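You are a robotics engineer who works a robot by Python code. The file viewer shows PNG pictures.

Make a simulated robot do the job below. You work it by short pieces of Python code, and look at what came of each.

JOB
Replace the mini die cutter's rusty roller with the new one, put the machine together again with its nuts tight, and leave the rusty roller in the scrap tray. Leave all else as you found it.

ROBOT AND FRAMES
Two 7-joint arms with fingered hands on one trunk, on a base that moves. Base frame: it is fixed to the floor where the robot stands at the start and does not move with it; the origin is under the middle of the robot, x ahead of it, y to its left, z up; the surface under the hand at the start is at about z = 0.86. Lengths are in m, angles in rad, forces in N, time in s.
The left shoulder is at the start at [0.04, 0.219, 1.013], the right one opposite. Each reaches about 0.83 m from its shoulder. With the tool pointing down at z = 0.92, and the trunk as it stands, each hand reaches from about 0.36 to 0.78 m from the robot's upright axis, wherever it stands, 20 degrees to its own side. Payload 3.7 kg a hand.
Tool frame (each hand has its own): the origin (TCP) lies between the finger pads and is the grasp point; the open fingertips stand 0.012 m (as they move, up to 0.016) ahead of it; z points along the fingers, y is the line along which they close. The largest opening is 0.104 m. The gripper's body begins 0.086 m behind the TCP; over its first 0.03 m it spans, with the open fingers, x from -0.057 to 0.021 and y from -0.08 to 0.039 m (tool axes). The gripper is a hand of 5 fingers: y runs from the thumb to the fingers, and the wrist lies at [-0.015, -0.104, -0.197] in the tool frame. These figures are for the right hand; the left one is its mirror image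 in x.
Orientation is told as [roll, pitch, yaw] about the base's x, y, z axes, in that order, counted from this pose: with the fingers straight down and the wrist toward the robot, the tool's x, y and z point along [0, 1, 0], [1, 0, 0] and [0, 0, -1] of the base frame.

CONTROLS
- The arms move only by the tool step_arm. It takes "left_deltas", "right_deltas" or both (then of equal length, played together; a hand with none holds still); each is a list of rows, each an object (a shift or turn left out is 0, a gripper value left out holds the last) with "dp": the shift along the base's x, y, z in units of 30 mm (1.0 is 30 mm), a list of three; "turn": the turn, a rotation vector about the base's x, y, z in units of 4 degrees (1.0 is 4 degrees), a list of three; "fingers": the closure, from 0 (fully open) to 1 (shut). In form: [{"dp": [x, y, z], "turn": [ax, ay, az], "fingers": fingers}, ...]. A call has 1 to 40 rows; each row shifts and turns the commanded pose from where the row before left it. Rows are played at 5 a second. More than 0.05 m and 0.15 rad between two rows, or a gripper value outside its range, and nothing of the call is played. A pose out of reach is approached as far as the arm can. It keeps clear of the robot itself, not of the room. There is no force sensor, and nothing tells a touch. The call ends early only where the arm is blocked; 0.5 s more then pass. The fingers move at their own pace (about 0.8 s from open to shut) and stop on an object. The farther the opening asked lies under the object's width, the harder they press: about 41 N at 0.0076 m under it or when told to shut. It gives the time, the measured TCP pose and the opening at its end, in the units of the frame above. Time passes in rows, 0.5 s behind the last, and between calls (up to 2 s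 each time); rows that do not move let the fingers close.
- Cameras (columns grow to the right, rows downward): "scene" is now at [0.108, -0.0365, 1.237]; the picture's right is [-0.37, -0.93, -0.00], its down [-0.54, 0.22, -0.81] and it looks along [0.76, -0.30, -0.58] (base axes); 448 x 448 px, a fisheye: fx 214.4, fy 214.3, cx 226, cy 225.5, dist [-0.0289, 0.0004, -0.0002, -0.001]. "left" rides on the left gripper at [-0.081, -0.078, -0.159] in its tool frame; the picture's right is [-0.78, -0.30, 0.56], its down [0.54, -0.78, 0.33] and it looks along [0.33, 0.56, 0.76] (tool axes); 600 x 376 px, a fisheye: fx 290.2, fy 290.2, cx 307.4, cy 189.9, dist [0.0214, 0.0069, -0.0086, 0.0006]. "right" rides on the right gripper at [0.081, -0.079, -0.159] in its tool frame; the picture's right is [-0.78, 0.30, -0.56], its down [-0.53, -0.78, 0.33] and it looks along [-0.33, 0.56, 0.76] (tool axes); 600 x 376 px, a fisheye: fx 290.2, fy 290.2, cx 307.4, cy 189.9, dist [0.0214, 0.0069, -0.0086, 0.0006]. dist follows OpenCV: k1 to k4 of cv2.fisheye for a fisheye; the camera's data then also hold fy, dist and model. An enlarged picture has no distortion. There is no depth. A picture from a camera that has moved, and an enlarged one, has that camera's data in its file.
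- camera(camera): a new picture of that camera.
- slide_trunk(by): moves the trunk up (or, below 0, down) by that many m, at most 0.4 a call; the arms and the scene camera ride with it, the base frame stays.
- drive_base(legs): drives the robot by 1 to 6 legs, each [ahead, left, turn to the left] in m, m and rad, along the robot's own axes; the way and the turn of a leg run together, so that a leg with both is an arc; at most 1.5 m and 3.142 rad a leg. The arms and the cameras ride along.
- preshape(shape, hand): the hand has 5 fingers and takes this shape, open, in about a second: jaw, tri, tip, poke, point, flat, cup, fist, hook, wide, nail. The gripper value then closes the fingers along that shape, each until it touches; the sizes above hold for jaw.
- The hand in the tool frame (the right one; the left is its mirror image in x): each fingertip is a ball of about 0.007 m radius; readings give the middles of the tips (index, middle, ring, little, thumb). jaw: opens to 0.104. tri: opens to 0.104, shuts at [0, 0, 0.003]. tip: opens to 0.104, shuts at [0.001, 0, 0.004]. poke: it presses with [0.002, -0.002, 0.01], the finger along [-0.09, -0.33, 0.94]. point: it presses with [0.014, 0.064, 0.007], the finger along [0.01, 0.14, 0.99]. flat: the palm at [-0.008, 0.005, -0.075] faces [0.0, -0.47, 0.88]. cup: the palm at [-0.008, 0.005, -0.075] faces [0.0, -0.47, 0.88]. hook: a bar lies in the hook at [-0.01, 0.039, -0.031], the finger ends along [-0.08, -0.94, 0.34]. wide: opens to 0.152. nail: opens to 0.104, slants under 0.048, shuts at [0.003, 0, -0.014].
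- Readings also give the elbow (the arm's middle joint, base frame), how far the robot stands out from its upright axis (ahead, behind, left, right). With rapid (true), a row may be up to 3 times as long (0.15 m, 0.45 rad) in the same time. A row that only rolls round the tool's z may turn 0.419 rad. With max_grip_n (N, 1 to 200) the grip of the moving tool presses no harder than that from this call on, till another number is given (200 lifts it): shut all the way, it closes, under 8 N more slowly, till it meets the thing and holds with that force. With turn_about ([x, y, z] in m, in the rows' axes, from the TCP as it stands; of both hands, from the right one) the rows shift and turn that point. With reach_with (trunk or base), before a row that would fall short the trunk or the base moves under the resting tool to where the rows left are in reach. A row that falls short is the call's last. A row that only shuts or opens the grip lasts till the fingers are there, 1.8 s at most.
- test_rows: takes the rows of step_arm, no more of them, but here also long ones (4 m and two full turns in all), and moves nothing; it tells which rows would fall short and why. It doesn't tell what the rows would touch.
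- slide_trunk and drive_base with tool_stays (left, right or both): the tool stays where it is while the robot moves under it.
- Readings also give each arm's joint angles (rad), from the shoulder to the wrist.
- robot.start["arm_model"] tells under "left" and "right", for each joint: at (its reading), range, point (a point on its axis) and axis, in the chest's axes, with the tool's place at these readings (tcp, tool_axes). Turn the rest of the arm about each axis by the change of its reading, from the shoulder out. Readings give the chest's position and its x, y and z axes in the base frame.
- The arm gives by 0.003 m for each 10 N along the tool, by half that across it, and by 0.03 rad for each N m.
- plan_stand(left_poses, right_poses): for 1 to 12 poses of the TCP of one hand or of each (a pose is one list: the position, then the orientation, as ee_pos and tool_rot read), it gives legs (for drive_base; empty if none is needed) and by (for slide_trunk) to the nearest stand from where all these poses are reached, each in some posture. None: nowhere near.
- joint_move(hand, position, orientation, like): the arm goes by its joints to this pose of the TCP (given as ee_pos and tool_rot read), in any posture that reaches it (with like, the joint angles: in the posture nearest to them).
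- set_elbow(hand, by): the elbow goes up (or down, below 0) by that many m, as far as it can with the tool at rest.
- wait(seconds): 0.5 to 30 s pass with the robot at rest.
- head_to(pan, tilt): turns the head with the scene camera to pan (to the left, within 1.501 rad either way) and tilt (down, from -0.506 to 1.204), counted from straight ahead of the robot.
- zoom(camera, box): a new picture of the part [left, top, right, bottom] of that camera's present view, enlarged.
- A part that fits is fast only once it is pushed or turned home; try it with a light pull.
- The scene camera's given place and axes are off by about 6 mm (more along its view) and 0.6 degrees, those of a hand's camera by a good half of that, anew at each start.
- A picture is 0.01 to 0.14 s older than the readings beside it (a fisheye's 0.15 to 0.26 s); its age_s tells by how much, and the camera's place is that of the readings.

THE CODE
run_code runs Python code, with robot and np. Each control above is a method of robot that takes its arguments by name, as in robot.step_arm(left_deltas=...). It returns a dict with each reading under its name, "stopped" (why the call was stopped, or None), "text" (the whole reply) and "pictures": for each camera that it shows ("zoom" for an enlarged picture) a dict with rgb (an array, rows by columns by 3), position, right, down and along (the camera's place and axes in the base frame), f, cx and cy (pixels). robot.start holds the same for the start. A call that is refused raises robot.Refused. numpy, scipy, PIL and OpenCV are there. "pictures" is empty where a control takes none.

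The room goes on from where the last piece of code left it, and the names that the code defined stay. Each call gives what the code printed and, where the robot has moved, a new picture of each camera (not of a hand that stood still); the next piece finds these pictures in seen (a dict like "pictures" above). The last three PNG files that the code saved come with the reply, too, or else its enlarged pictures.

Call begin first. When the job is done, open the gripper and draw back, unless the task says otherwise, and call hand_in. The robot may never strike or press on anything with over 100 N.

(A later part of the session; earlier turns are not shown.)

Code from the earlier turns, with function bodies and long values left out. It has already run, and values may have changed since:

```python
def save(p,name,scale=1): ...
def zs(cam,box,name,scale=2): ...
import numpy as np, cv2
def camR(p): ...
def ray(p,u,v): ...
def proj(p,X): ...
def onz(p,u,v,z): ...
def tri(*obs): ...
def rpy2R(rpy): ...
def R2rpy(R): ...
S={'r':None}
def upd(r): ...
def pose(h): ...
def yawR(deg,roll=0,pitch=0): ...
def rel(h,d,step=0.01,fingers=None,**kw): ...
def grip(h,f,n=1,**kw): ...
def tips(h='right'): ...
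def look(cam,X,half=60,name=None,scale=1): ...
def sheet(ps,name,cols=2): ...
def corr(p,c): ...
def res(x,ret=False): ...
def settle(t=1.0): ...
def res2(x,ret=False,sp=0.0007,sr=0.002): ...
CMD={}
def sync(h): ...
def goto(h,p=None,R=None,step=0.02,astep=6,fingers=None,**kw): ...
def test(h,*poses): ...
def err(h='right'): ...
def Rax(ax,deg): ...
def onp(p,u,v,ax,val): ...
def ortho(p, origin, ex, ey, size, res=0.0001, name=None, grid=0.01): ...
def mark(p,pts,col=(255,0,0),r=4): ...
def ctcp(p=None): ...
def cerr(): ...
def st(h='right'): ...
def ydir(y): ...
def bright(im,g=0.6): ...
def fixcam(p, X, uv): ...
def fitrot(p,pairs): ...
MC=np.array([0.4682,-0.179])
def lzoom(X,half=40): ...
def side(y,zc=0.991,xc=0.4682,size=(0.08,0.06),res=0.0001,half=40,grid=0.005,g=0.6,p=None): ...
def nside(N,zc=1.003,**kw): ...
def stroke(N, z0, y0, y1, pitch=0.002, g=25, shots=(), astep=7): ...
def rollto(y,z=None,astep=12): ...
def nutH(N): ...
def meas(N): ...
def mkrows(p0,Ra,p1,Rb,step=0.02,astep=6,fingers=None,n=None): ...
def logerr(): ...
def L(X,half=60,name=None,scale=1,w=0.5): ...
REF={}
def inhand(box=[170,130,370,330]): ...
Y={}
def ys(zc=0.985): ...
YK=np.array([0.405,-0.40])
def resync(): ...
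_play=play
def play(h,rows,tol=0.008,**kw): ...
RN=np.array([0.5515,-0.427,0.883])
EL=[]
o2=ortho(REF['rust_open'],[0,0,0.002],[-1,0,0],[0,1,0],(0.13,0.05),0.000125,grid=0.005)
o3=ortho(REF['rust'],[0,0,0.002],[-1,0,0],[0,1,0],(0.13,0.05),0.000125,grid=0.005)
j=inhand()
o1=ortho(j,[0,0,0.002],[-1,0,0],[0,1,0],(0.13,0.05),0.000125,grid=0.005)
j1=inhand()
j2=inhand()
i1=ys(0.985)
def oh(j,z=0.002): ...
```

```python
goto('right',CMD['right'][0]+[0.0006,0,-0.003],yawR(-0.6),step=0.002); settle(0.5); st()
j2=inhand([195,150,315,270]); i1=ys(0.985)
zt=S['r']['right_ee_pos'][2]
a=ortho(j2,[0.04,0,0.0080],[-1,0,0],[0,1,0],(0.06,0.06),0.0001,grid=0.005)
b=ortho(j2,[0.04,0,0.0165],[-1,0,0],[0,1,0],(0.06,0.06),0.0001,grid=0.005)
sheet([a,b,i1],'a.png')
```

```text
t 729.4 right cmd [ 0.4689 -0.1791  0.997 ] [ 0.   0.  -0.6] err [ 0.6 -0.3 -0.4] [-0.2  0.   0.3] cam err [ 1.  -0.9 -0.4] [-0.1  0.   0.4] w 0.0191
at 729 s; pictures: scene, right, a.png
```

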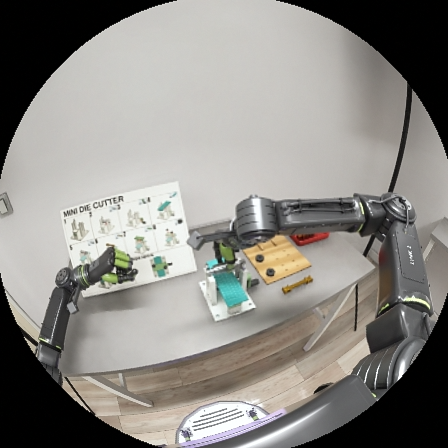

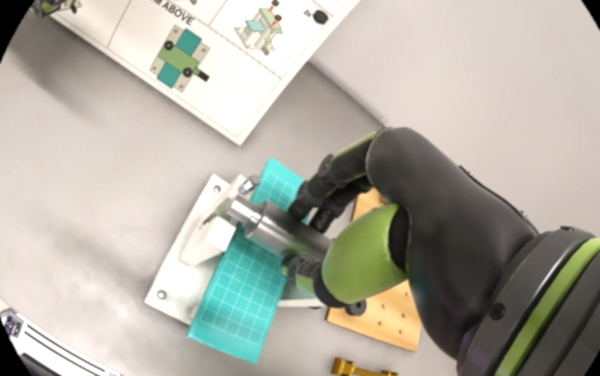

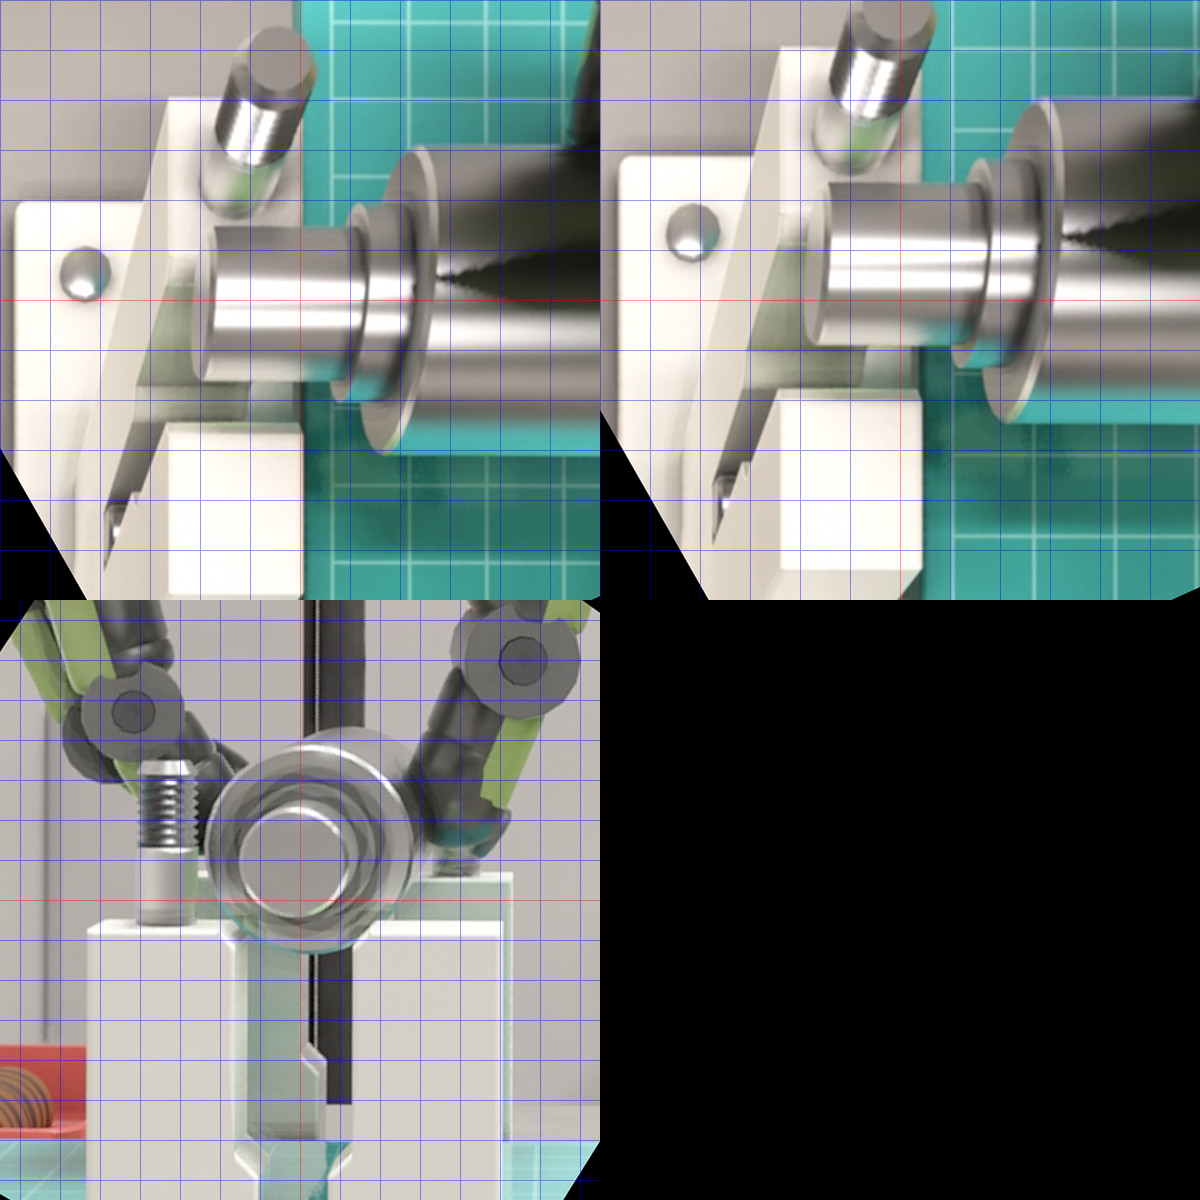

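```python
rel('right',[0,0.0018,0],step=0.002); 
rel('right',[0,0,-0.006],step=0.0015); settle(0.5); st()
j2=inhand([195,150,315,270]); i1=ys(0.985)
b=ortho(j2,[0.04,0,0.009],[-1,0,0],[0,1,0],(0.06,0.06),0.0001,grid=0.005)
a=look('scene',[MC[0],MC[1],0.975],28)
sheet([b,i1,cv2.resize(a['rgb'],(600,600))],'a.png')
```

```text
t 731.5 right cmd [ 0.4689 -0.1773  0.991 ] [ 0.   0.  -0.6] err [-0.  -1.  -0.3] [-0.2  0.   0.3] cam err [ 1.3  0.8 -0.1] [-0.2 -0.1  0.4] w 0.0191
at 732 s; pictures: scene, right, a.png
```

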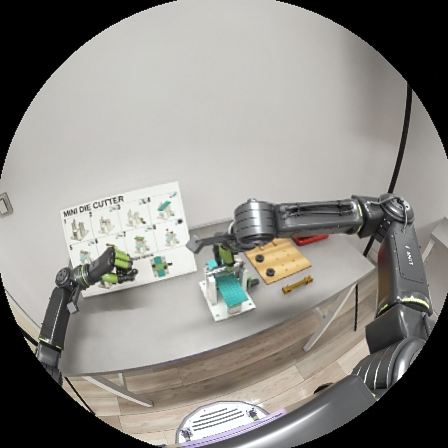

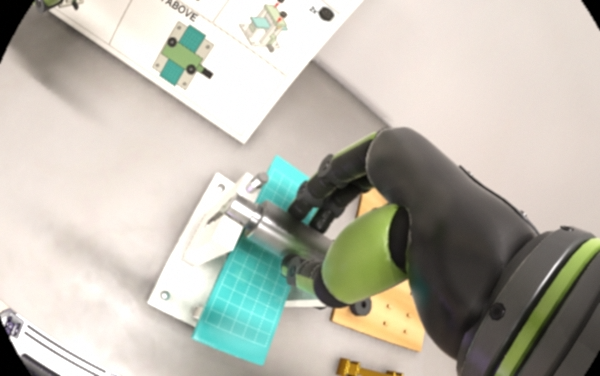

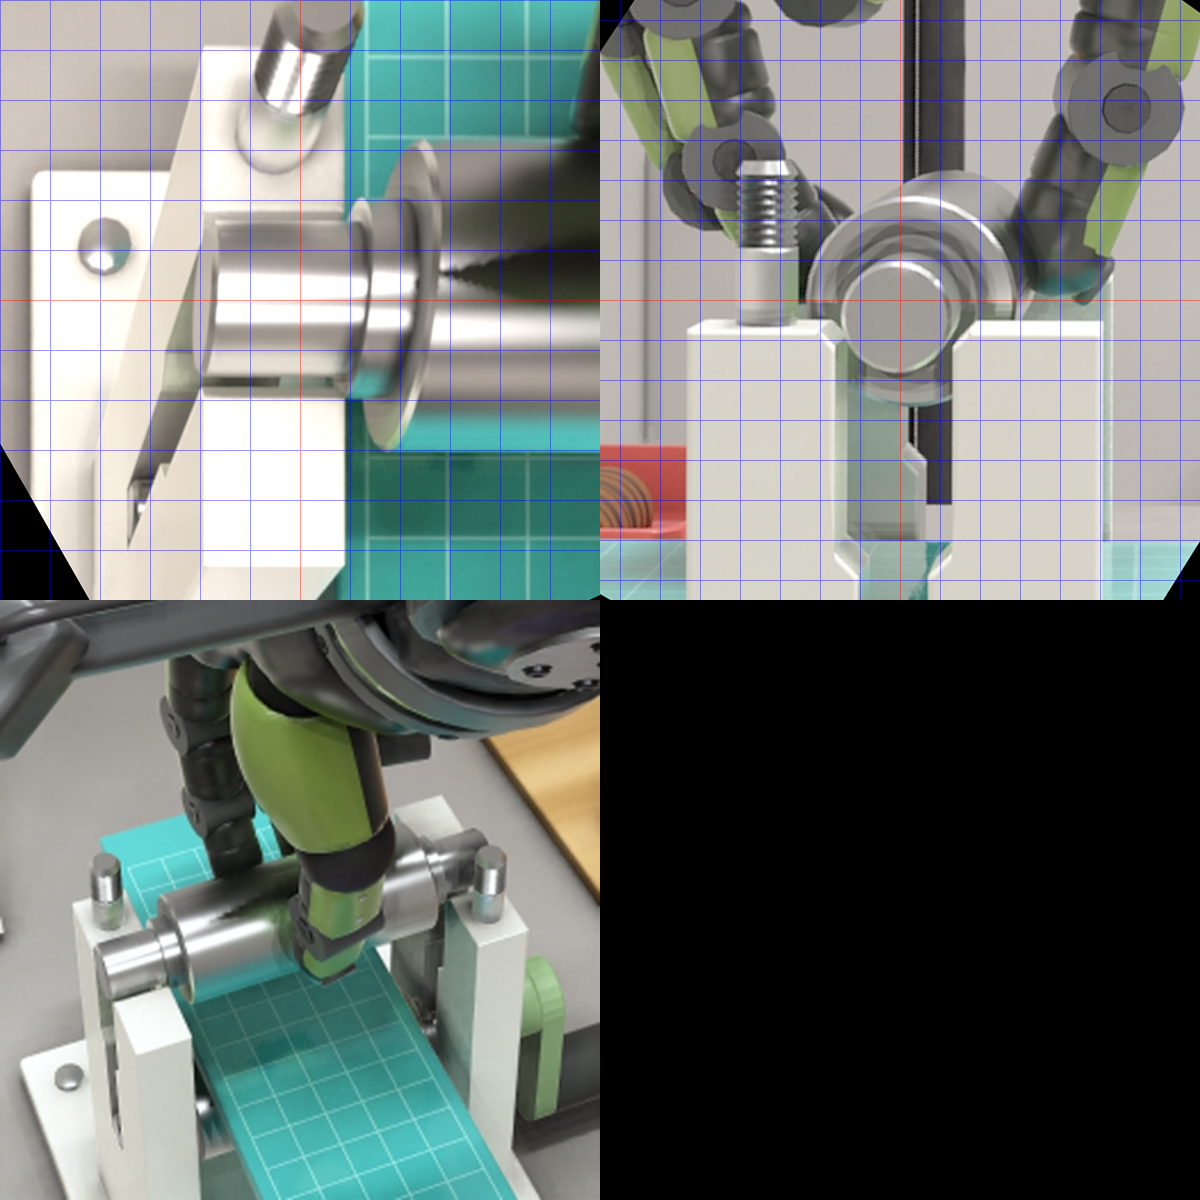

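```python
rel('right',[0,0,-0.012],step=0.001); settle(0.5); st(); i0=ys(0.975)
e=(err()[0]+cerr()[0])/2
if e[2]<2.5:
    rel('right',[0,0,-0.012],step=0.0012); settle(0.5); st()
i1=ys(0.975); a=look('scene',[MC[0],MC[1],0.975],28)
sheet([i0,i1,cv2.resize(a['rgb'],(600,600)),inhand()],'a.png')
```

```text
t 734.9 right cmd [ 0.4689 -0.1773  0.979 ] [ 0.   0.  -0.6] err [0.3 0.8 1.7] [-0.2  0.   0.3] cam err [-0.8  1.3 -0.4] [-0.2 -0.1  0.3] w 0.0
time_s: 737.4
left_ee_pos: [0.5202, 0.0416, 0.9986]
left_tool_rot: [0.0, -1.044, -1.574]
left_gripper_width: 0.0
left_shape: fist
left_fingertips: [[-0.0048, -0.0057, -0.0569], [0.0091, -0.0071, -0.0572], [0.0256, -0.0103, -0.063], [0.0363, -0.0095, -0.0675], [-0.0199, 0.0188, -0.019]]
left_joint angles: [0.792, 0.464, -0.616, 1.229, 2.382, -1.215, -1.438]
left_elbow: [0.255, 0.3511, 0.9723]
right_ee_pos: [0.4704, -0.1759, 0.9768]
right_tool_rot: [0.004, -0.016, -0.005]
right_gripper_width: 0.0
right_shape: tri
right_fingertips: [[0.0095, 0.0046, 0.0027], [-0.011, -0.001, 0.0011], [-0.0257, -0.0041, -0.0653], [-0.0369, -0.0059, -0.0696], [0.0004, 0.0043, 0.0001]]
right_joint angles: [1.733, 0.922, -1.731, 2.161, 0.991, -1.3, 1.353]
right_elbow: [0.2445, -0.46, 1.1962]
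right joints allow a turn about the tool's z of: [1.92, -3.84]
trunk travel left (down, up): [-0.399, 0.072]
robot x, y, heading: [-0.0011, 0.0019, -0.001]
stands out: [0.583, 0.343, 0.427, 0.526]
chest position: [0.0015, 0.0002, 1.1633]
chest axes: [[1.0, 0.0, -0.0009], [0.0, 1.0, -0.0001], [0.0009, 0.0001, 1.0]]
head pan, tilt: [-0.379, 0.62]
Traceback (most recent call last):
  File "code66", line 5, in <module>
    rel('right',[0,0,-0.012],step=0.0012); settle(0.5); st()
    ~~~^^^^^^^^^^^^^^^^^^^^^^^^^^^^^^^^^^
  File "code61", line 5, in play
    if np.linalg.norm(e[0])/1000>tol or np.linalg.norm(e[1])>4: print(r['text']); raise RuntimeError('off by %s'%(e,))
                                                                                  ^^^^^^^^^^^^^^^^^^^^^^^^^^^^^^^^^^^^
RuntimeError: off by (array([1.4826, 1.3715, 9.7518]), array([ 0.2221, -0.9185,  0.3153]))
at 737 s; pictures: scene, right, 855_zoom.png
```

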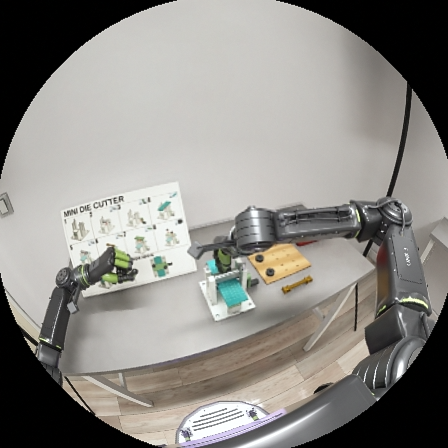

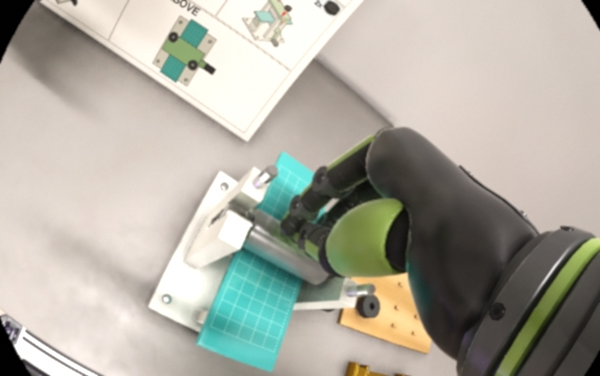

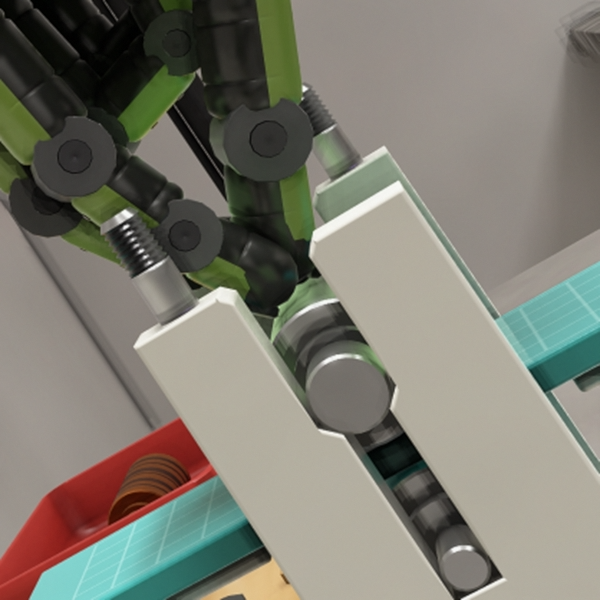

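```python
_play('right',mkrows(np.zeros(3),np.eye(3),[0,0,0.03],np.eye(3),0.006)); settle(0.5); st()
goto('right',CMD['right'][0]+[0,0,0.04],step=0.01,fingers=0.55); settle(0.5); st()
goto('right',[MC[0]+0.02,MC[1]-0.01,1.05],yawR(-0.2)); settle(); st()
Y[3]=L([MC[0],MC[1],0.965],85,w=0.2)
i1=ys(0.965); a=look('scene',[MC[0],MC[1],0.955],32)
sheet([i1,cv2.resize(a['rgb'],(600,600))],'a.png')
sheet([ortho(Y[k],[MC[0],MC[1],0.957],[0,-1,0],[1,0,0],(0.13,0.07),0.000125,grid=0.005) for k in (3,2)],'b.png',cols=1)
```

```text
t 739.3 right cmd [ 0.4689 -0.1773  0.997 ] [ 0.   0.  -0.6] err [ 0.1 -2.4  1.7] [-0.2  0.   0.3] cam err [-0.7 -0.5  0.3] [-0.2 -0.1  0.2] w 0.0
t 741.0 right cmd [ 0.4689 -0.1773  1.0369] [ 0.   0.  -0.6] err [-0.9 -1.2  2.1] [-0.2 -0.1  0.3] cam err [ 0.1  0.1 -0.4] [-0.2 -0.1  0.2] w 0.045
t 742.9 right cmd [ 0.4881 -0.189   1.0501] [ 0.   0.  -0.2] err [ 0.2 -1.2  1.6] [-0.2  0.  -0.1] cam err [-0.2 -0.1  1. ] [-0.1 -0.  -0.2] w 0.045
at 743 s; pictures: scene, right, a.png, b.png
```

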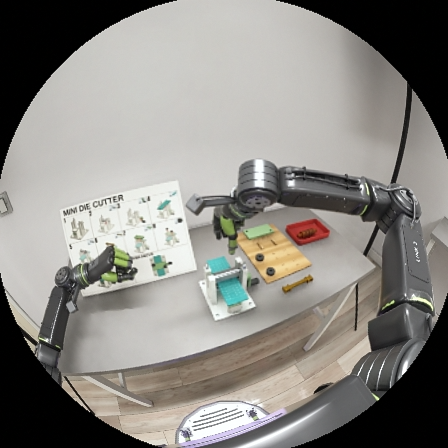

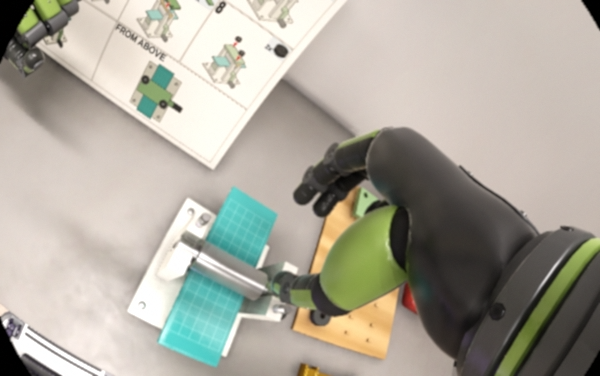

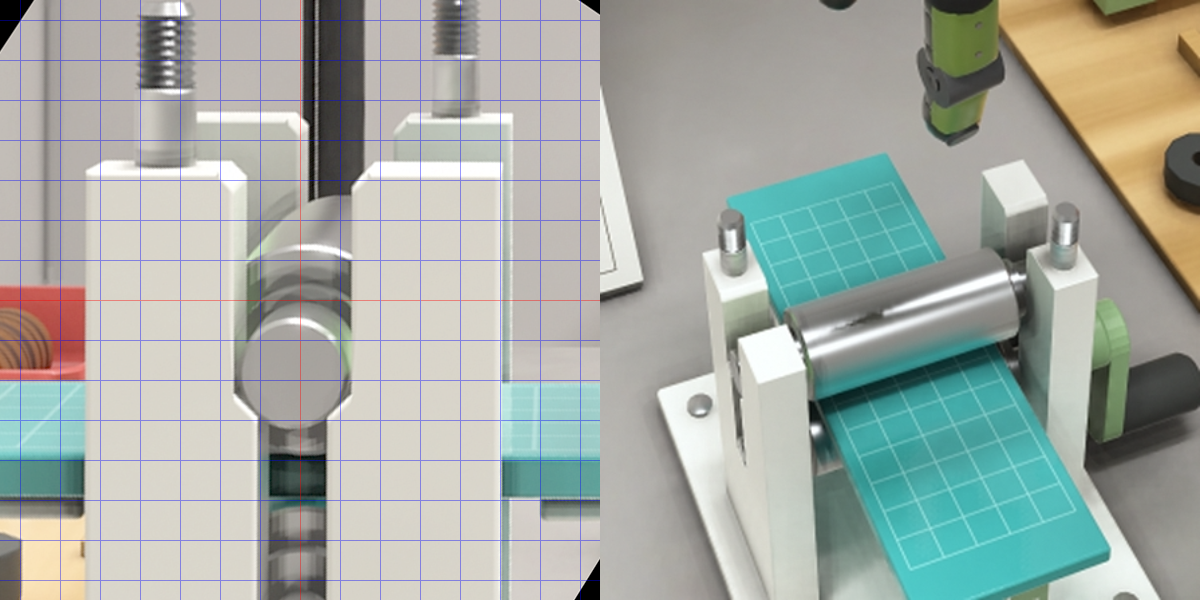

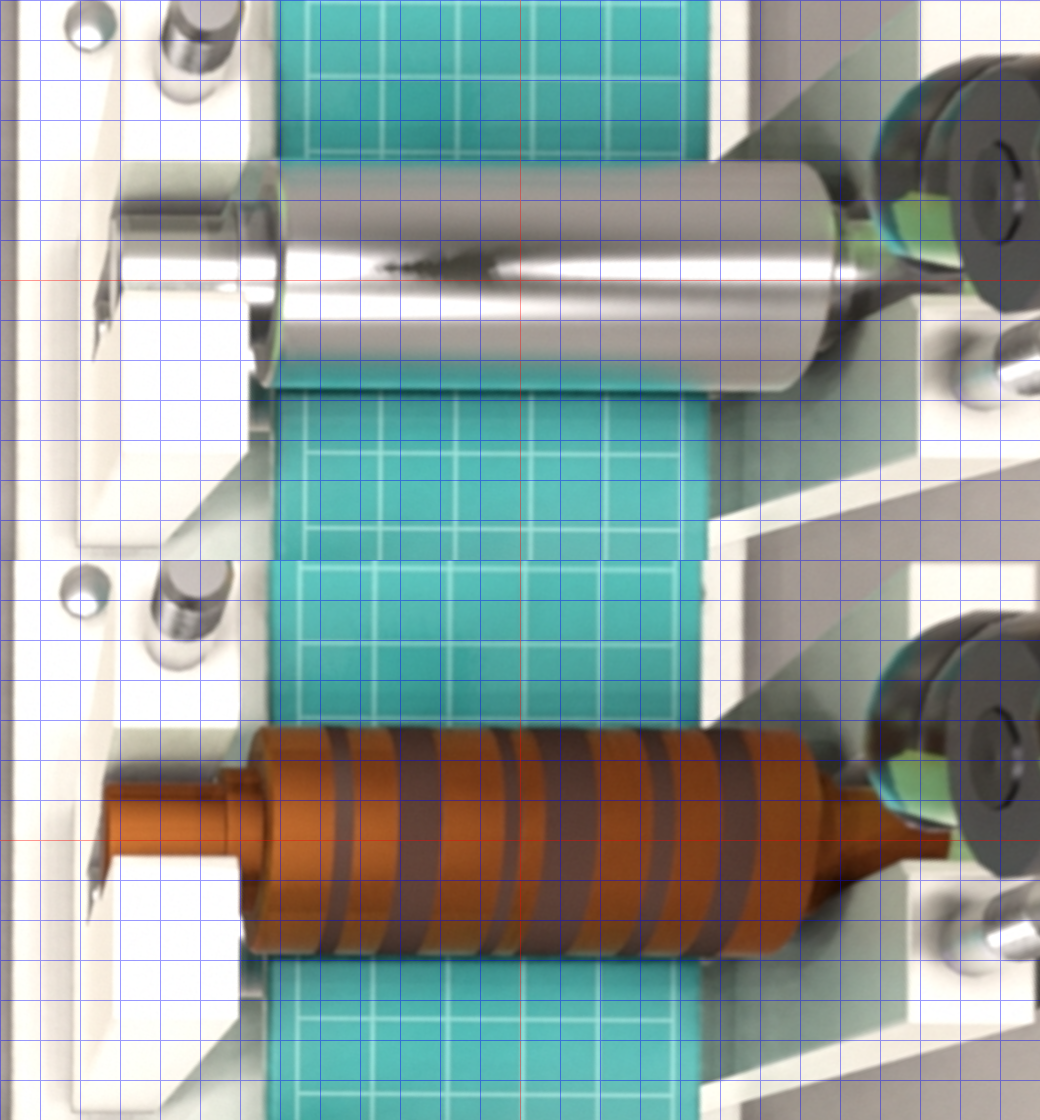

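```python
CMD['right'][0]+=np.array([-0.2,-0.7,0.7])/1000
goto('right',[YK[0],-0.36,1.04],yawR(-0.2),fingers=0.70); goto('right',[YK[0],YK[1],0.91],step=0.012); settle(0.5); st()
goto('right',REF['yoke_rest_cmd'],step=0.005); settle(); st()
j=inhand()
sheet([oh(j,-0.001),oh(REF['yoke_rest'],-0.001),oh(REF['yoke_in'],-0.001)],'a.png',cols=1)
```

```text
t 748.9 right cmd [ 0.4051 -0.4     0.9101] [ 0.   0.  -0.2] err [-1.  -1.   0.2] [-0.2  0.  -0.1] cam err [ 0.3  0.5 -1. ] [-0.1 -0.  -0.1] w 0.031
t 751.6 right cmd [ 0.4051 -0.4     0.8762] [ 0.   0.  -0.2] err [-0.2 -0.5  1.1] [-0.2  0.  -0.1] cam err [1.5 0.8 0.4] [-0.1 -0.1 -0.1] w 0.031
at 752 s; pictures: scene, right, a.png
```

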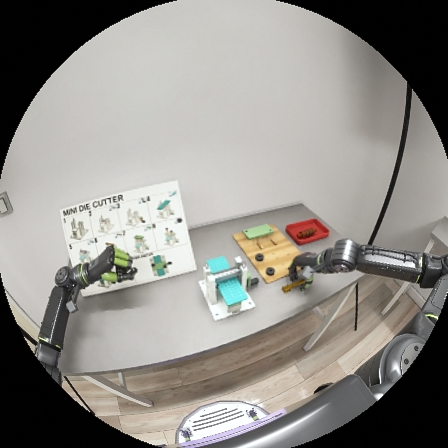

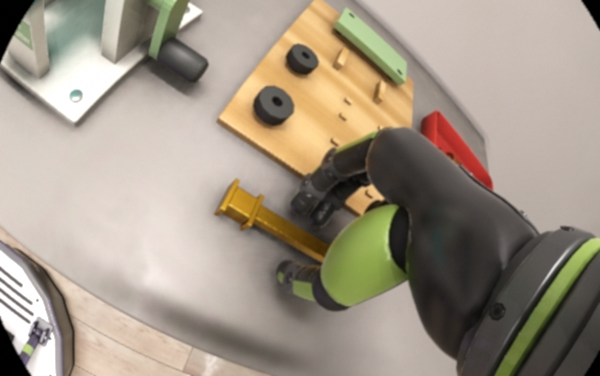

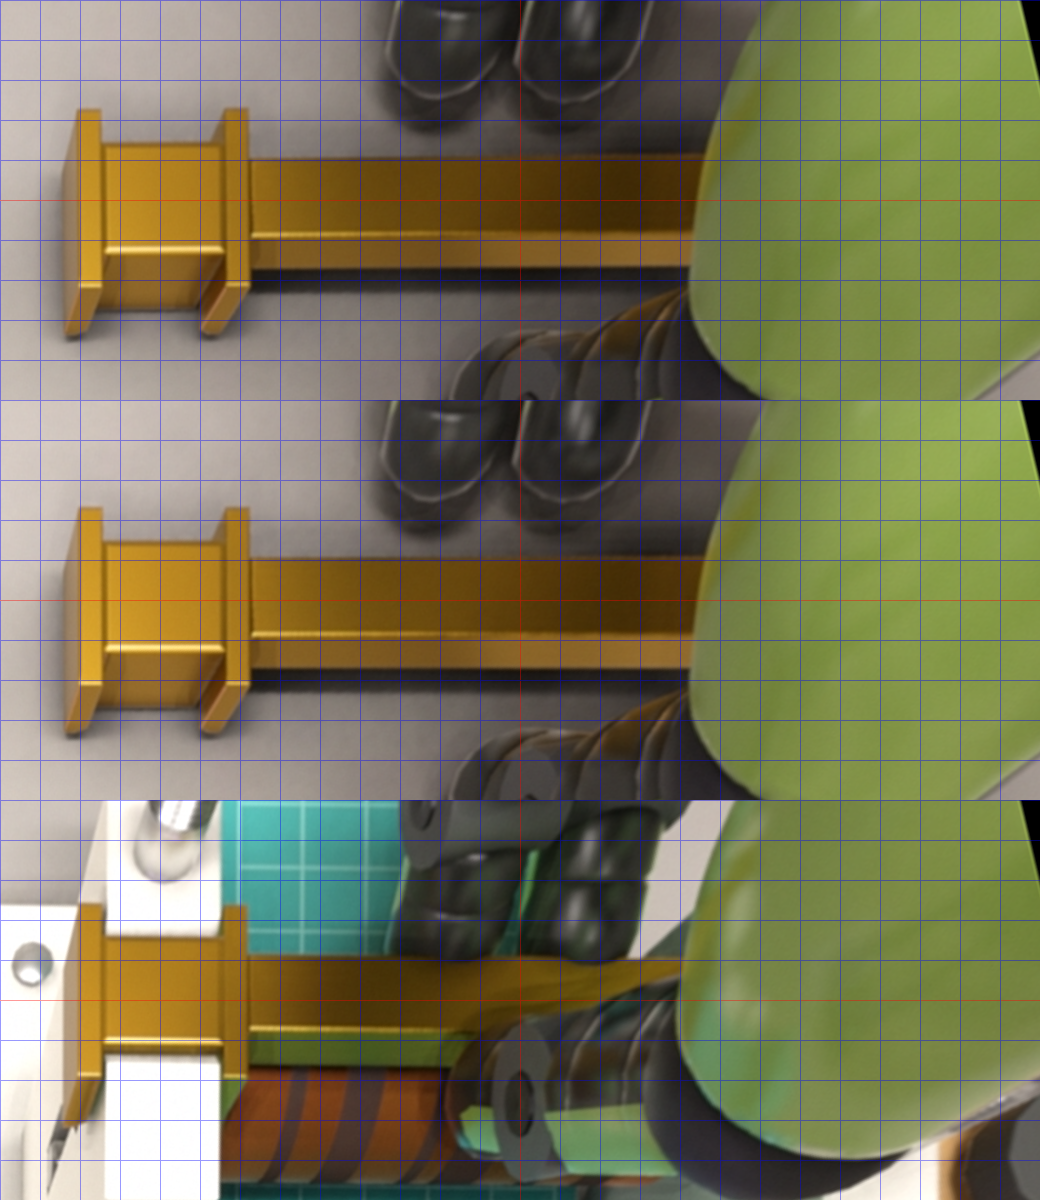

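```python
goto('right',R=yawR(0.15))
grip('right',1,max_grip_n=12); settle(0.5); st(); print(np.array(S['r']['right_fingertips'])[[0,1,4]])
rel('right',[0,0,0.015],step=0.003); settle(0.5); j1=inhand(); st()
assert S['r']['right_gripper_width']>0.003
goto('right',[YK[0],-0.37,1.045],step=0.012); goto('right',[MC[0],MC[1],1.04],step=0.012)
goto('right',[MC[0],MC[1],1.0033],step=0.005); settle(); st()
j2=inhand(); i1=ys(0.985)
sheet([oh(j1,-0.001),oh(j2,-0.001),oh(REF['yoke'],-0.001)],'a.png',cols=1)
sheet([i1,side(MC[1]+0.052,zc=0.985,size=(0.075,0.075),res=0.000125,p=REF['yoke_side'])],'b.png')
```

```text
t 754.3 right cmd [ 0.4051 -0.4     0.8762] [0.  0.  0.1] err [-0.3  0.7  0.4] [-0.1 -0.  -0. ] cam err [ 1.3 -0.3  0. ] [-0.2 -0.   0.1] w 0.0049
[[ 0.0091  0.0088  0.0046]
 [-0.01    0.0088  0.0043]
 [-0.0002 -0.0109  0.0026]]
t 756.1 right cmd [ 0.4051 -0.4     0.8912] [0.  0.  0.1] err [ 0.1 -0.6 -0.5] [-0.1 -0.  -0. ] cam err [-1.1 -0.4  0.6] [-0.1 -0.   0. ] w 0.0055
t 766.4 right cmd [ 0.4681 -0.1789  1.0034] [0.  0.  0.1] err [ 1.5 -0.8 -0.3] [-0.2 -0.  -0. ] cam err [-0.3  0.8 -1. ] [-0.2  0.1  0.1] w 0.004
at 766 s; pictures: scene, right, a.png, b.png
```

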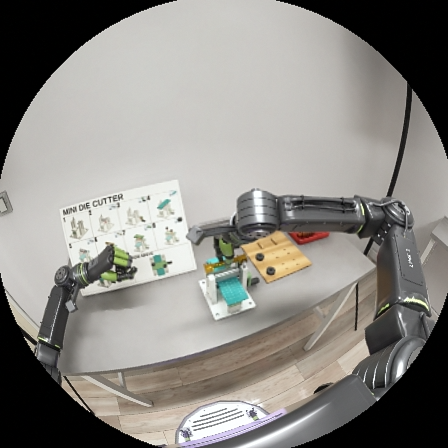

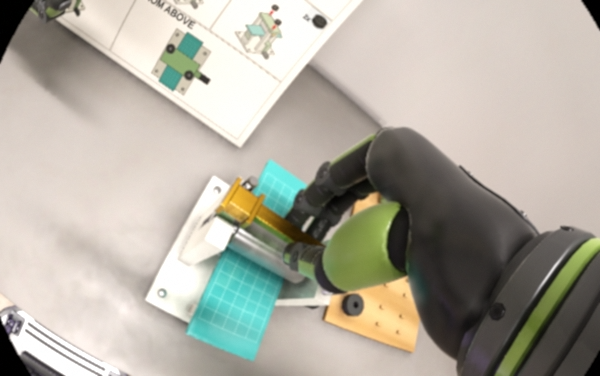

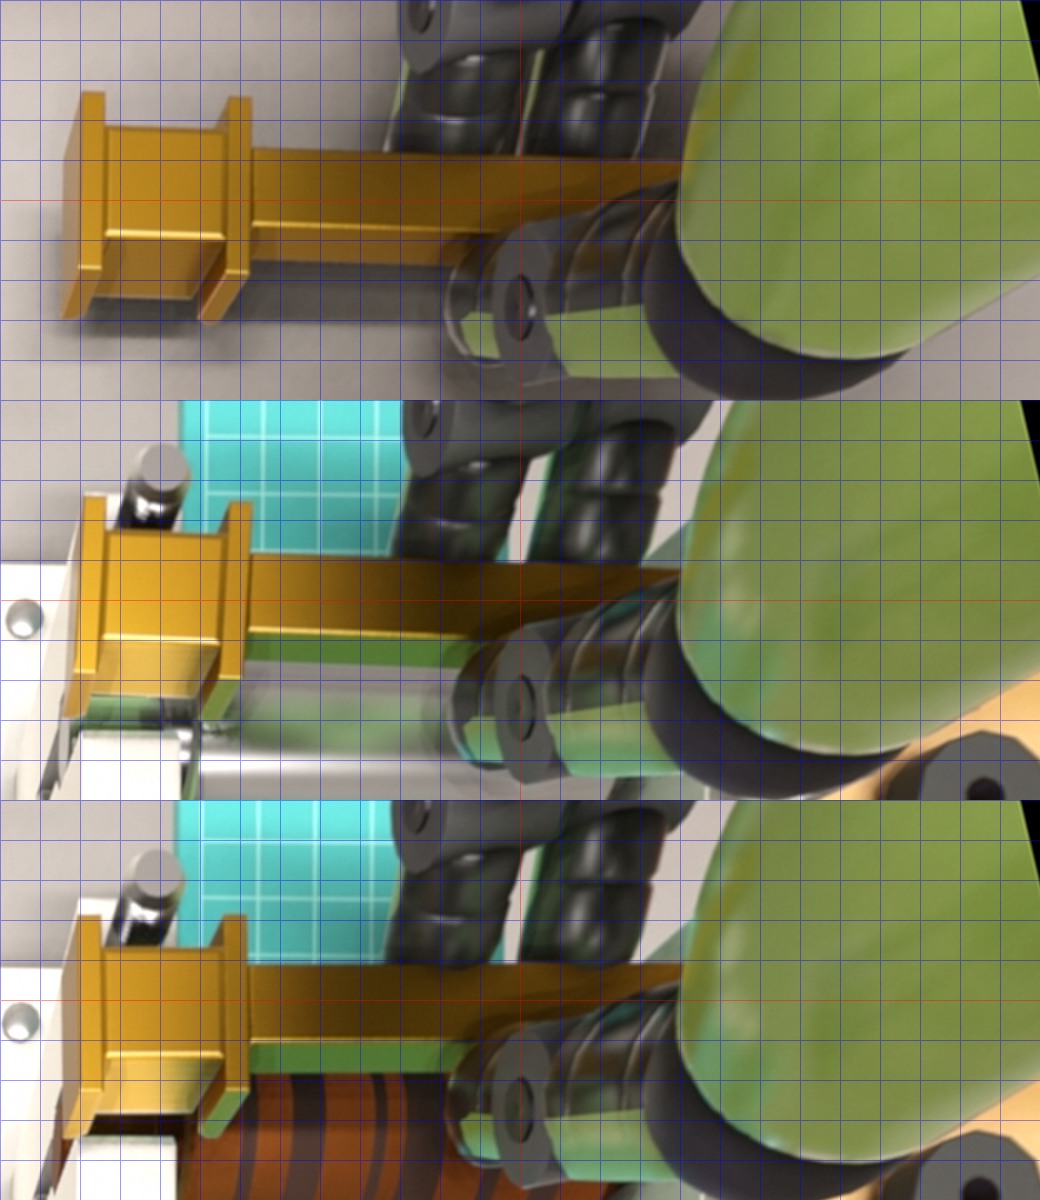

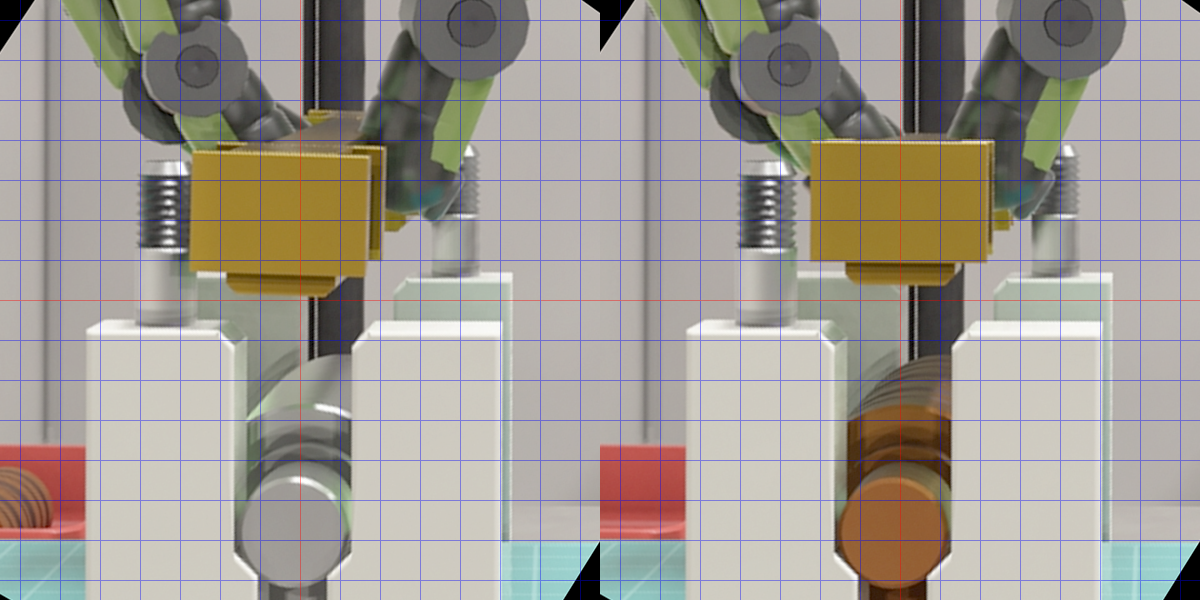

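```python
Rn=Rax([0,1,0],1.5)@Rax([1,0,0],2.2)@Rax([0,0,1],3.0)@CMD['right'][1]
goto('right',CMD['right'][0]+[0.0009,0,0.0],Rn,astep=1.5); settle(); st()
i1=ys(0.985)
pw=L([MC[0],MC[1]+0.02,0.99],70,w=0.4)
a=look('scene',[MC[0],MC[1],0.985],28)
def top(p,z): return ortho(p,[MC[0],MC[1]+0.02,z],[0,-1,0],[1,0,0],(0.1,0.06),0.0001,grid=0.005)
sheet([top(pw,1.0045),top(pw,0.981)],'a.png',cols=1)
sheet([i1,cv2.resize(a['rgb'],(600,600))],'b.png')
```

```text
t 768.3 right cmd [ 0.469  -0.1789  1.0034] [2.3 1.4 3.1] err [ 0.1 -0.4  0.1] [-0.2 -0.3  0.3] cam err [-0.   0.9 -1.1] [-0.2 -0.3  0.2] w 0.004
at 768 s; pictures: scene, right, a.png, b.png
```

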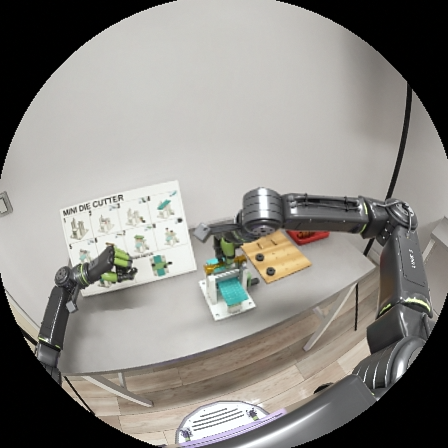

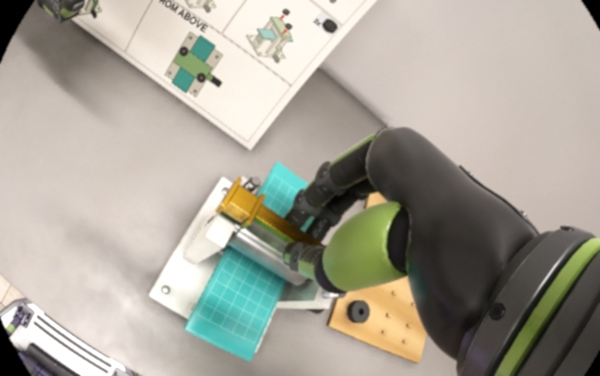

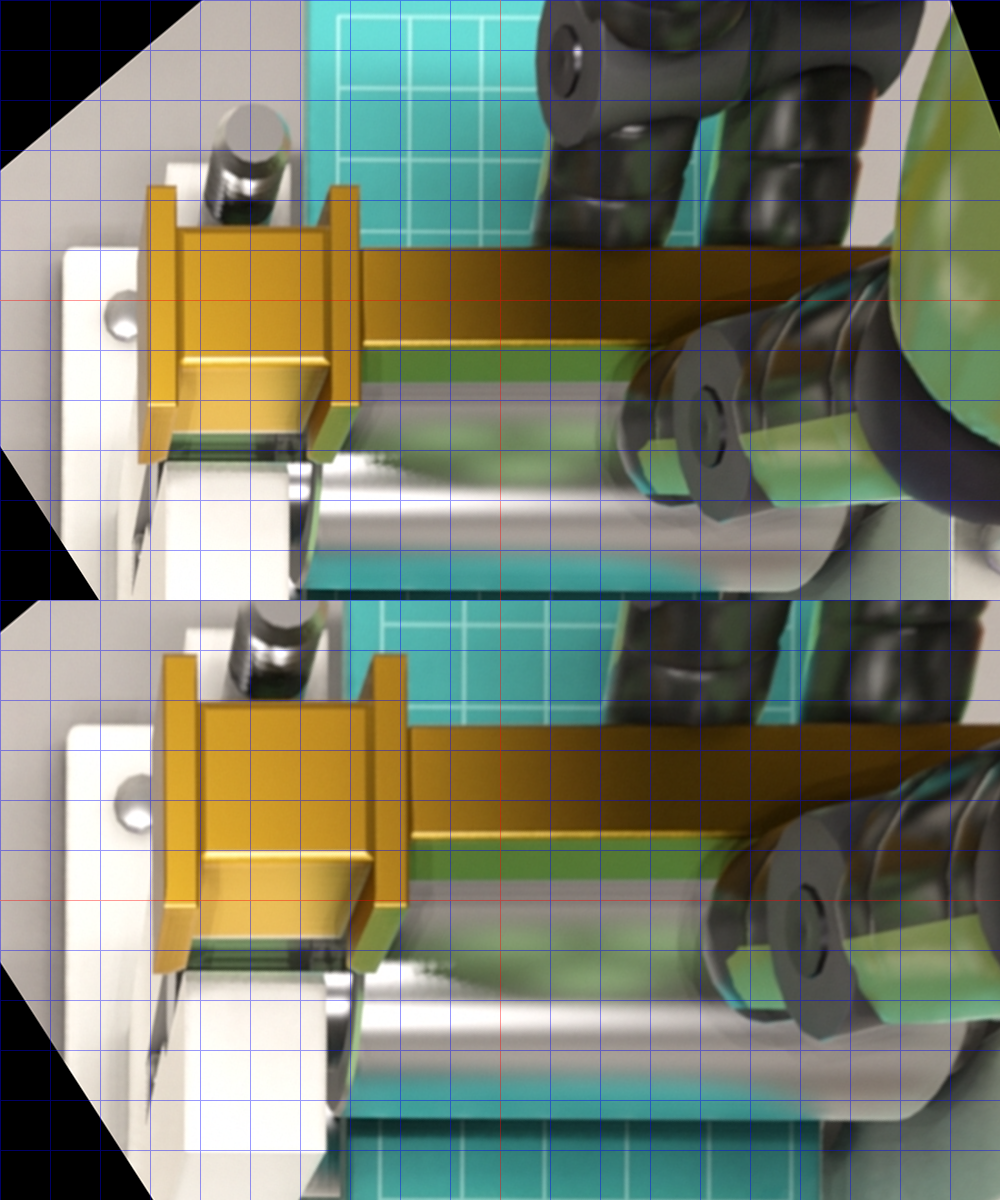

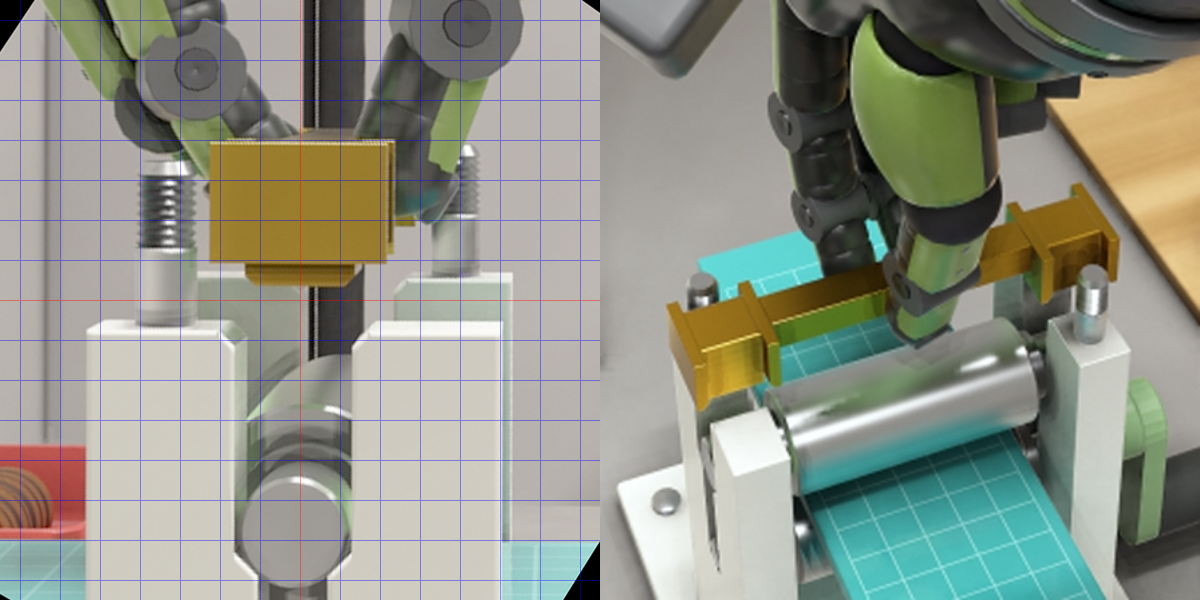

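```python
rel('right',[0.0006,-0.0003,-0.0045],step=0.0012); settle(0.5); st()
i0=ys(0.985); pw=L([MC[0],MC[1]+0.02,0.99],70,w=0.4); t0=top(pw,1.0); t1=top(pw,0.981)
rel('right',[0,0,-0.006],step=0.0009); settle(0.5); st()
i1=ys(0.985); a=look('scene',[MC[0],MC[1],0.985],28)
sheet([t0,t1],'a.png',cols=1)
sheet([i0,i1,cv2.resize(a['rgb'],(600,600)),inhand()],'b.png')
```

```text
t 769.9 right cmd [ 0.4696 -0.1792  0.9989] [2.3 1.4 3.1] err [-0.6  0.4 -1.1] [-0.2 -0.3  0.3] cam err [ 0.4 -0.1 -1.4] [-0.2 -0.3  0.1] w 0.0039
t 772.1 right cmd [ 0.4696 -0.1792  0.9929] [2.3 1.4 3.1] err [-0.1  0.2  0.6] [-0.3 -0.4  0.2] cam err [1.2 0.9 0.7] [-0.3 -0.3  0.2] w 0.0038
at 772 s; pictures: scene, right, a.png, b.png
```

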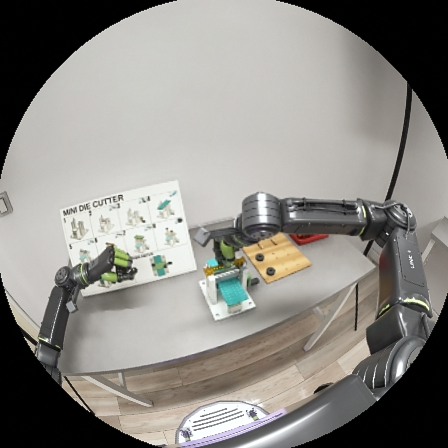

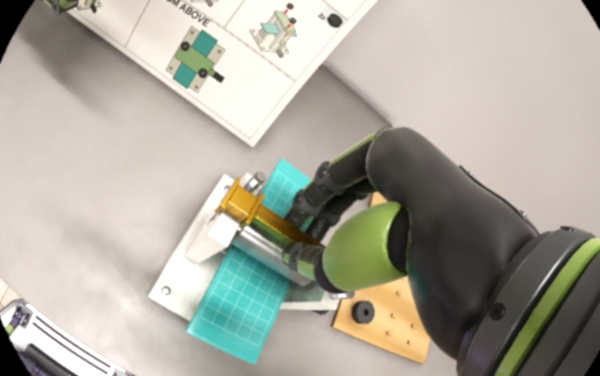

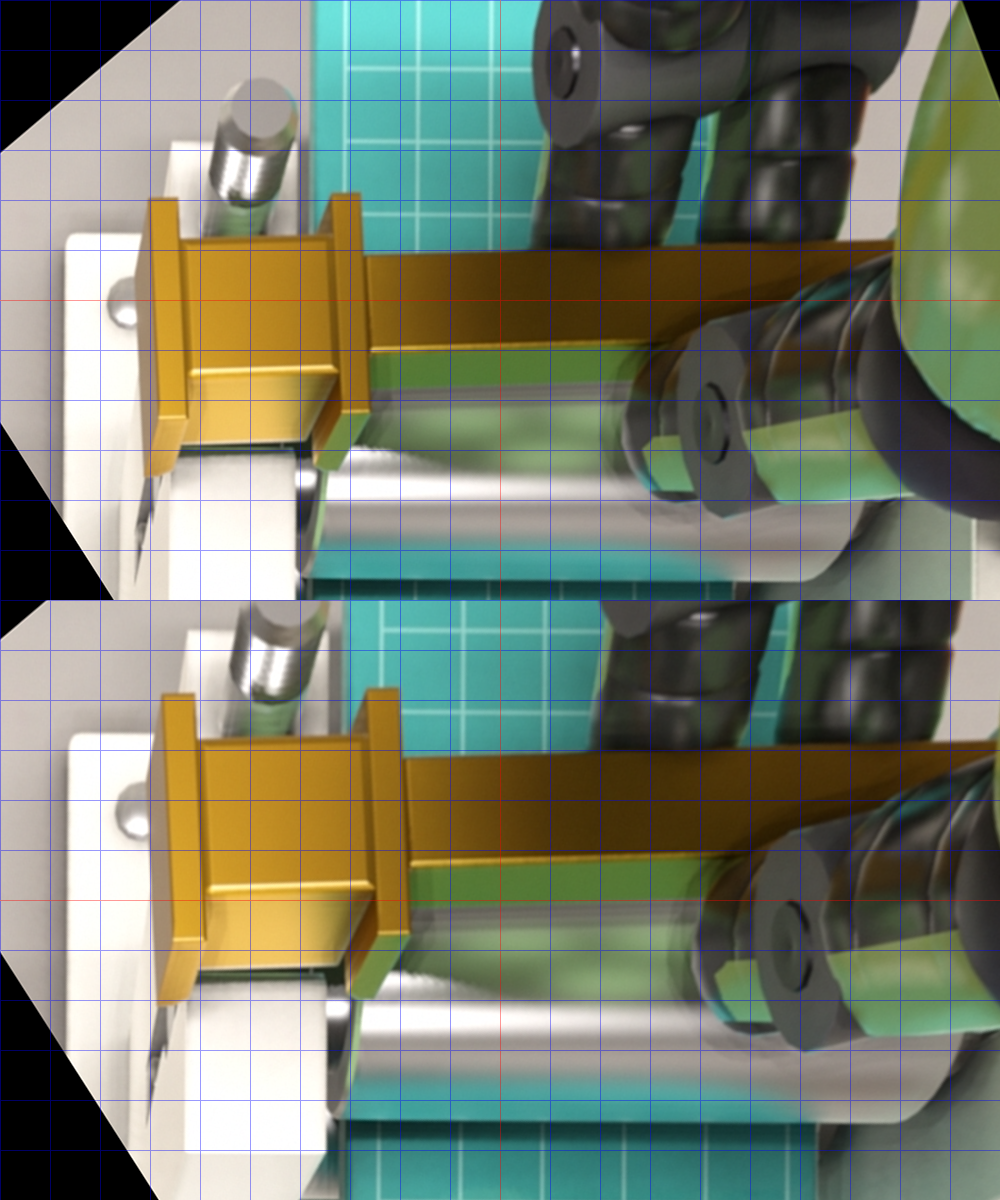

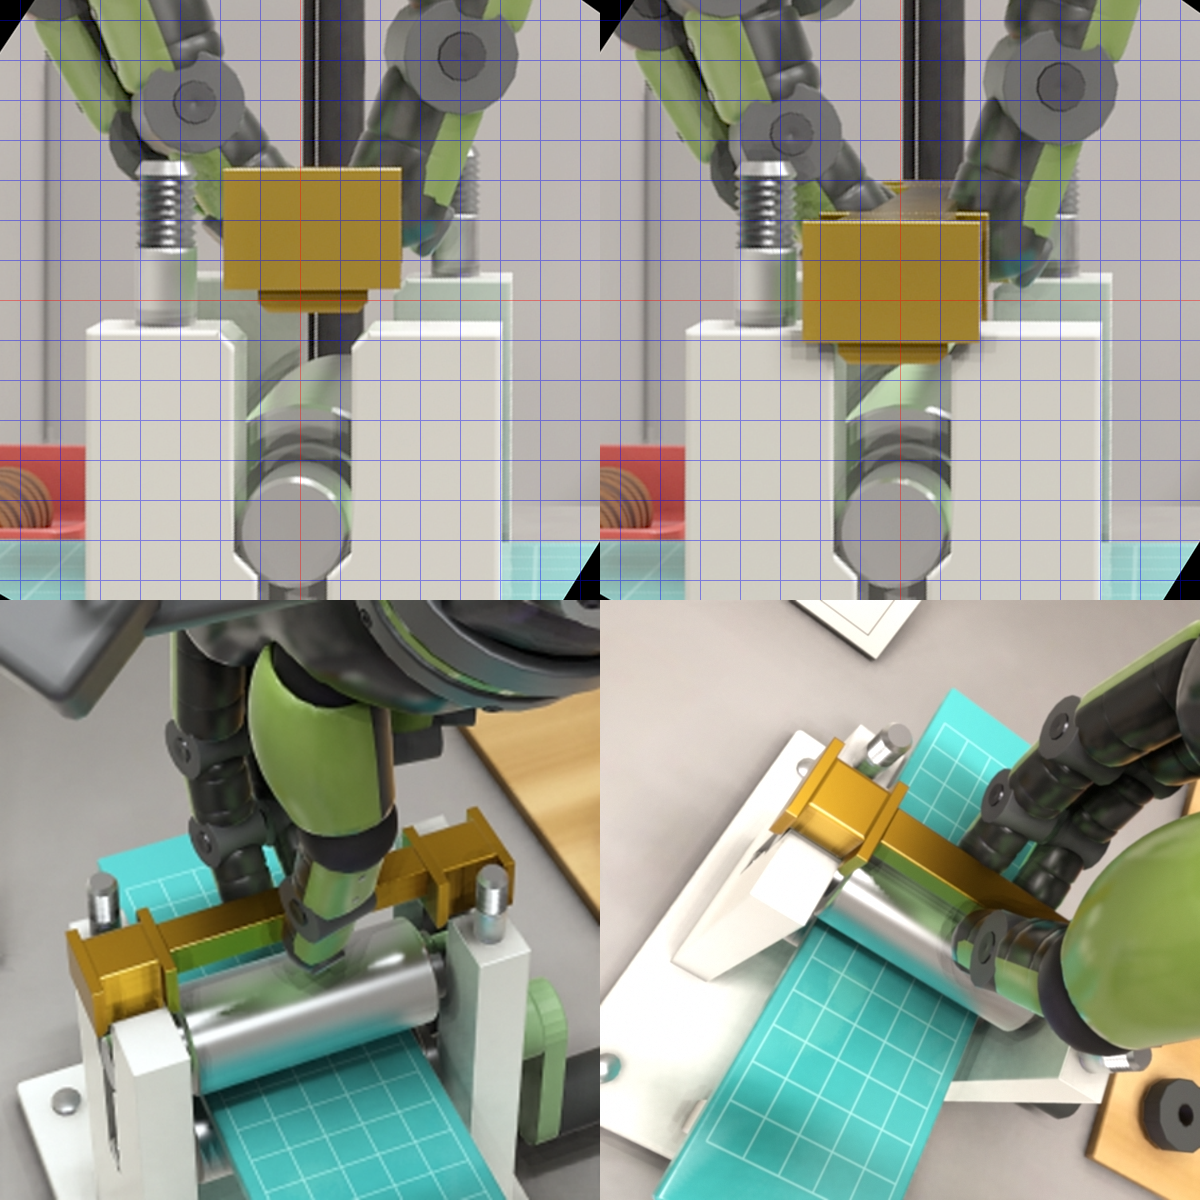

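```python
rel('right',[0,0,-0.004],step=0.0009); settle(0.5); st()
i1=ys(0.985); a=look('scene',[MC[0],MC[1],0.985],28)
sheet([i1,cv2.resize(a['rgb'],(600,600))],'b.png')
```

```text
t 773.7 right cmd [ 0.4696 -0.1792  0.989 ] [2.3 1.4 3.1] err [ 0.6 -0.4  0.3] [-0.2 -0.3  0.3] cam err [-0.   0.4  0.3] [-0.2 -0.4  0.2] w 0.0038
at 774 s; pictures: scene, right, b.png
```

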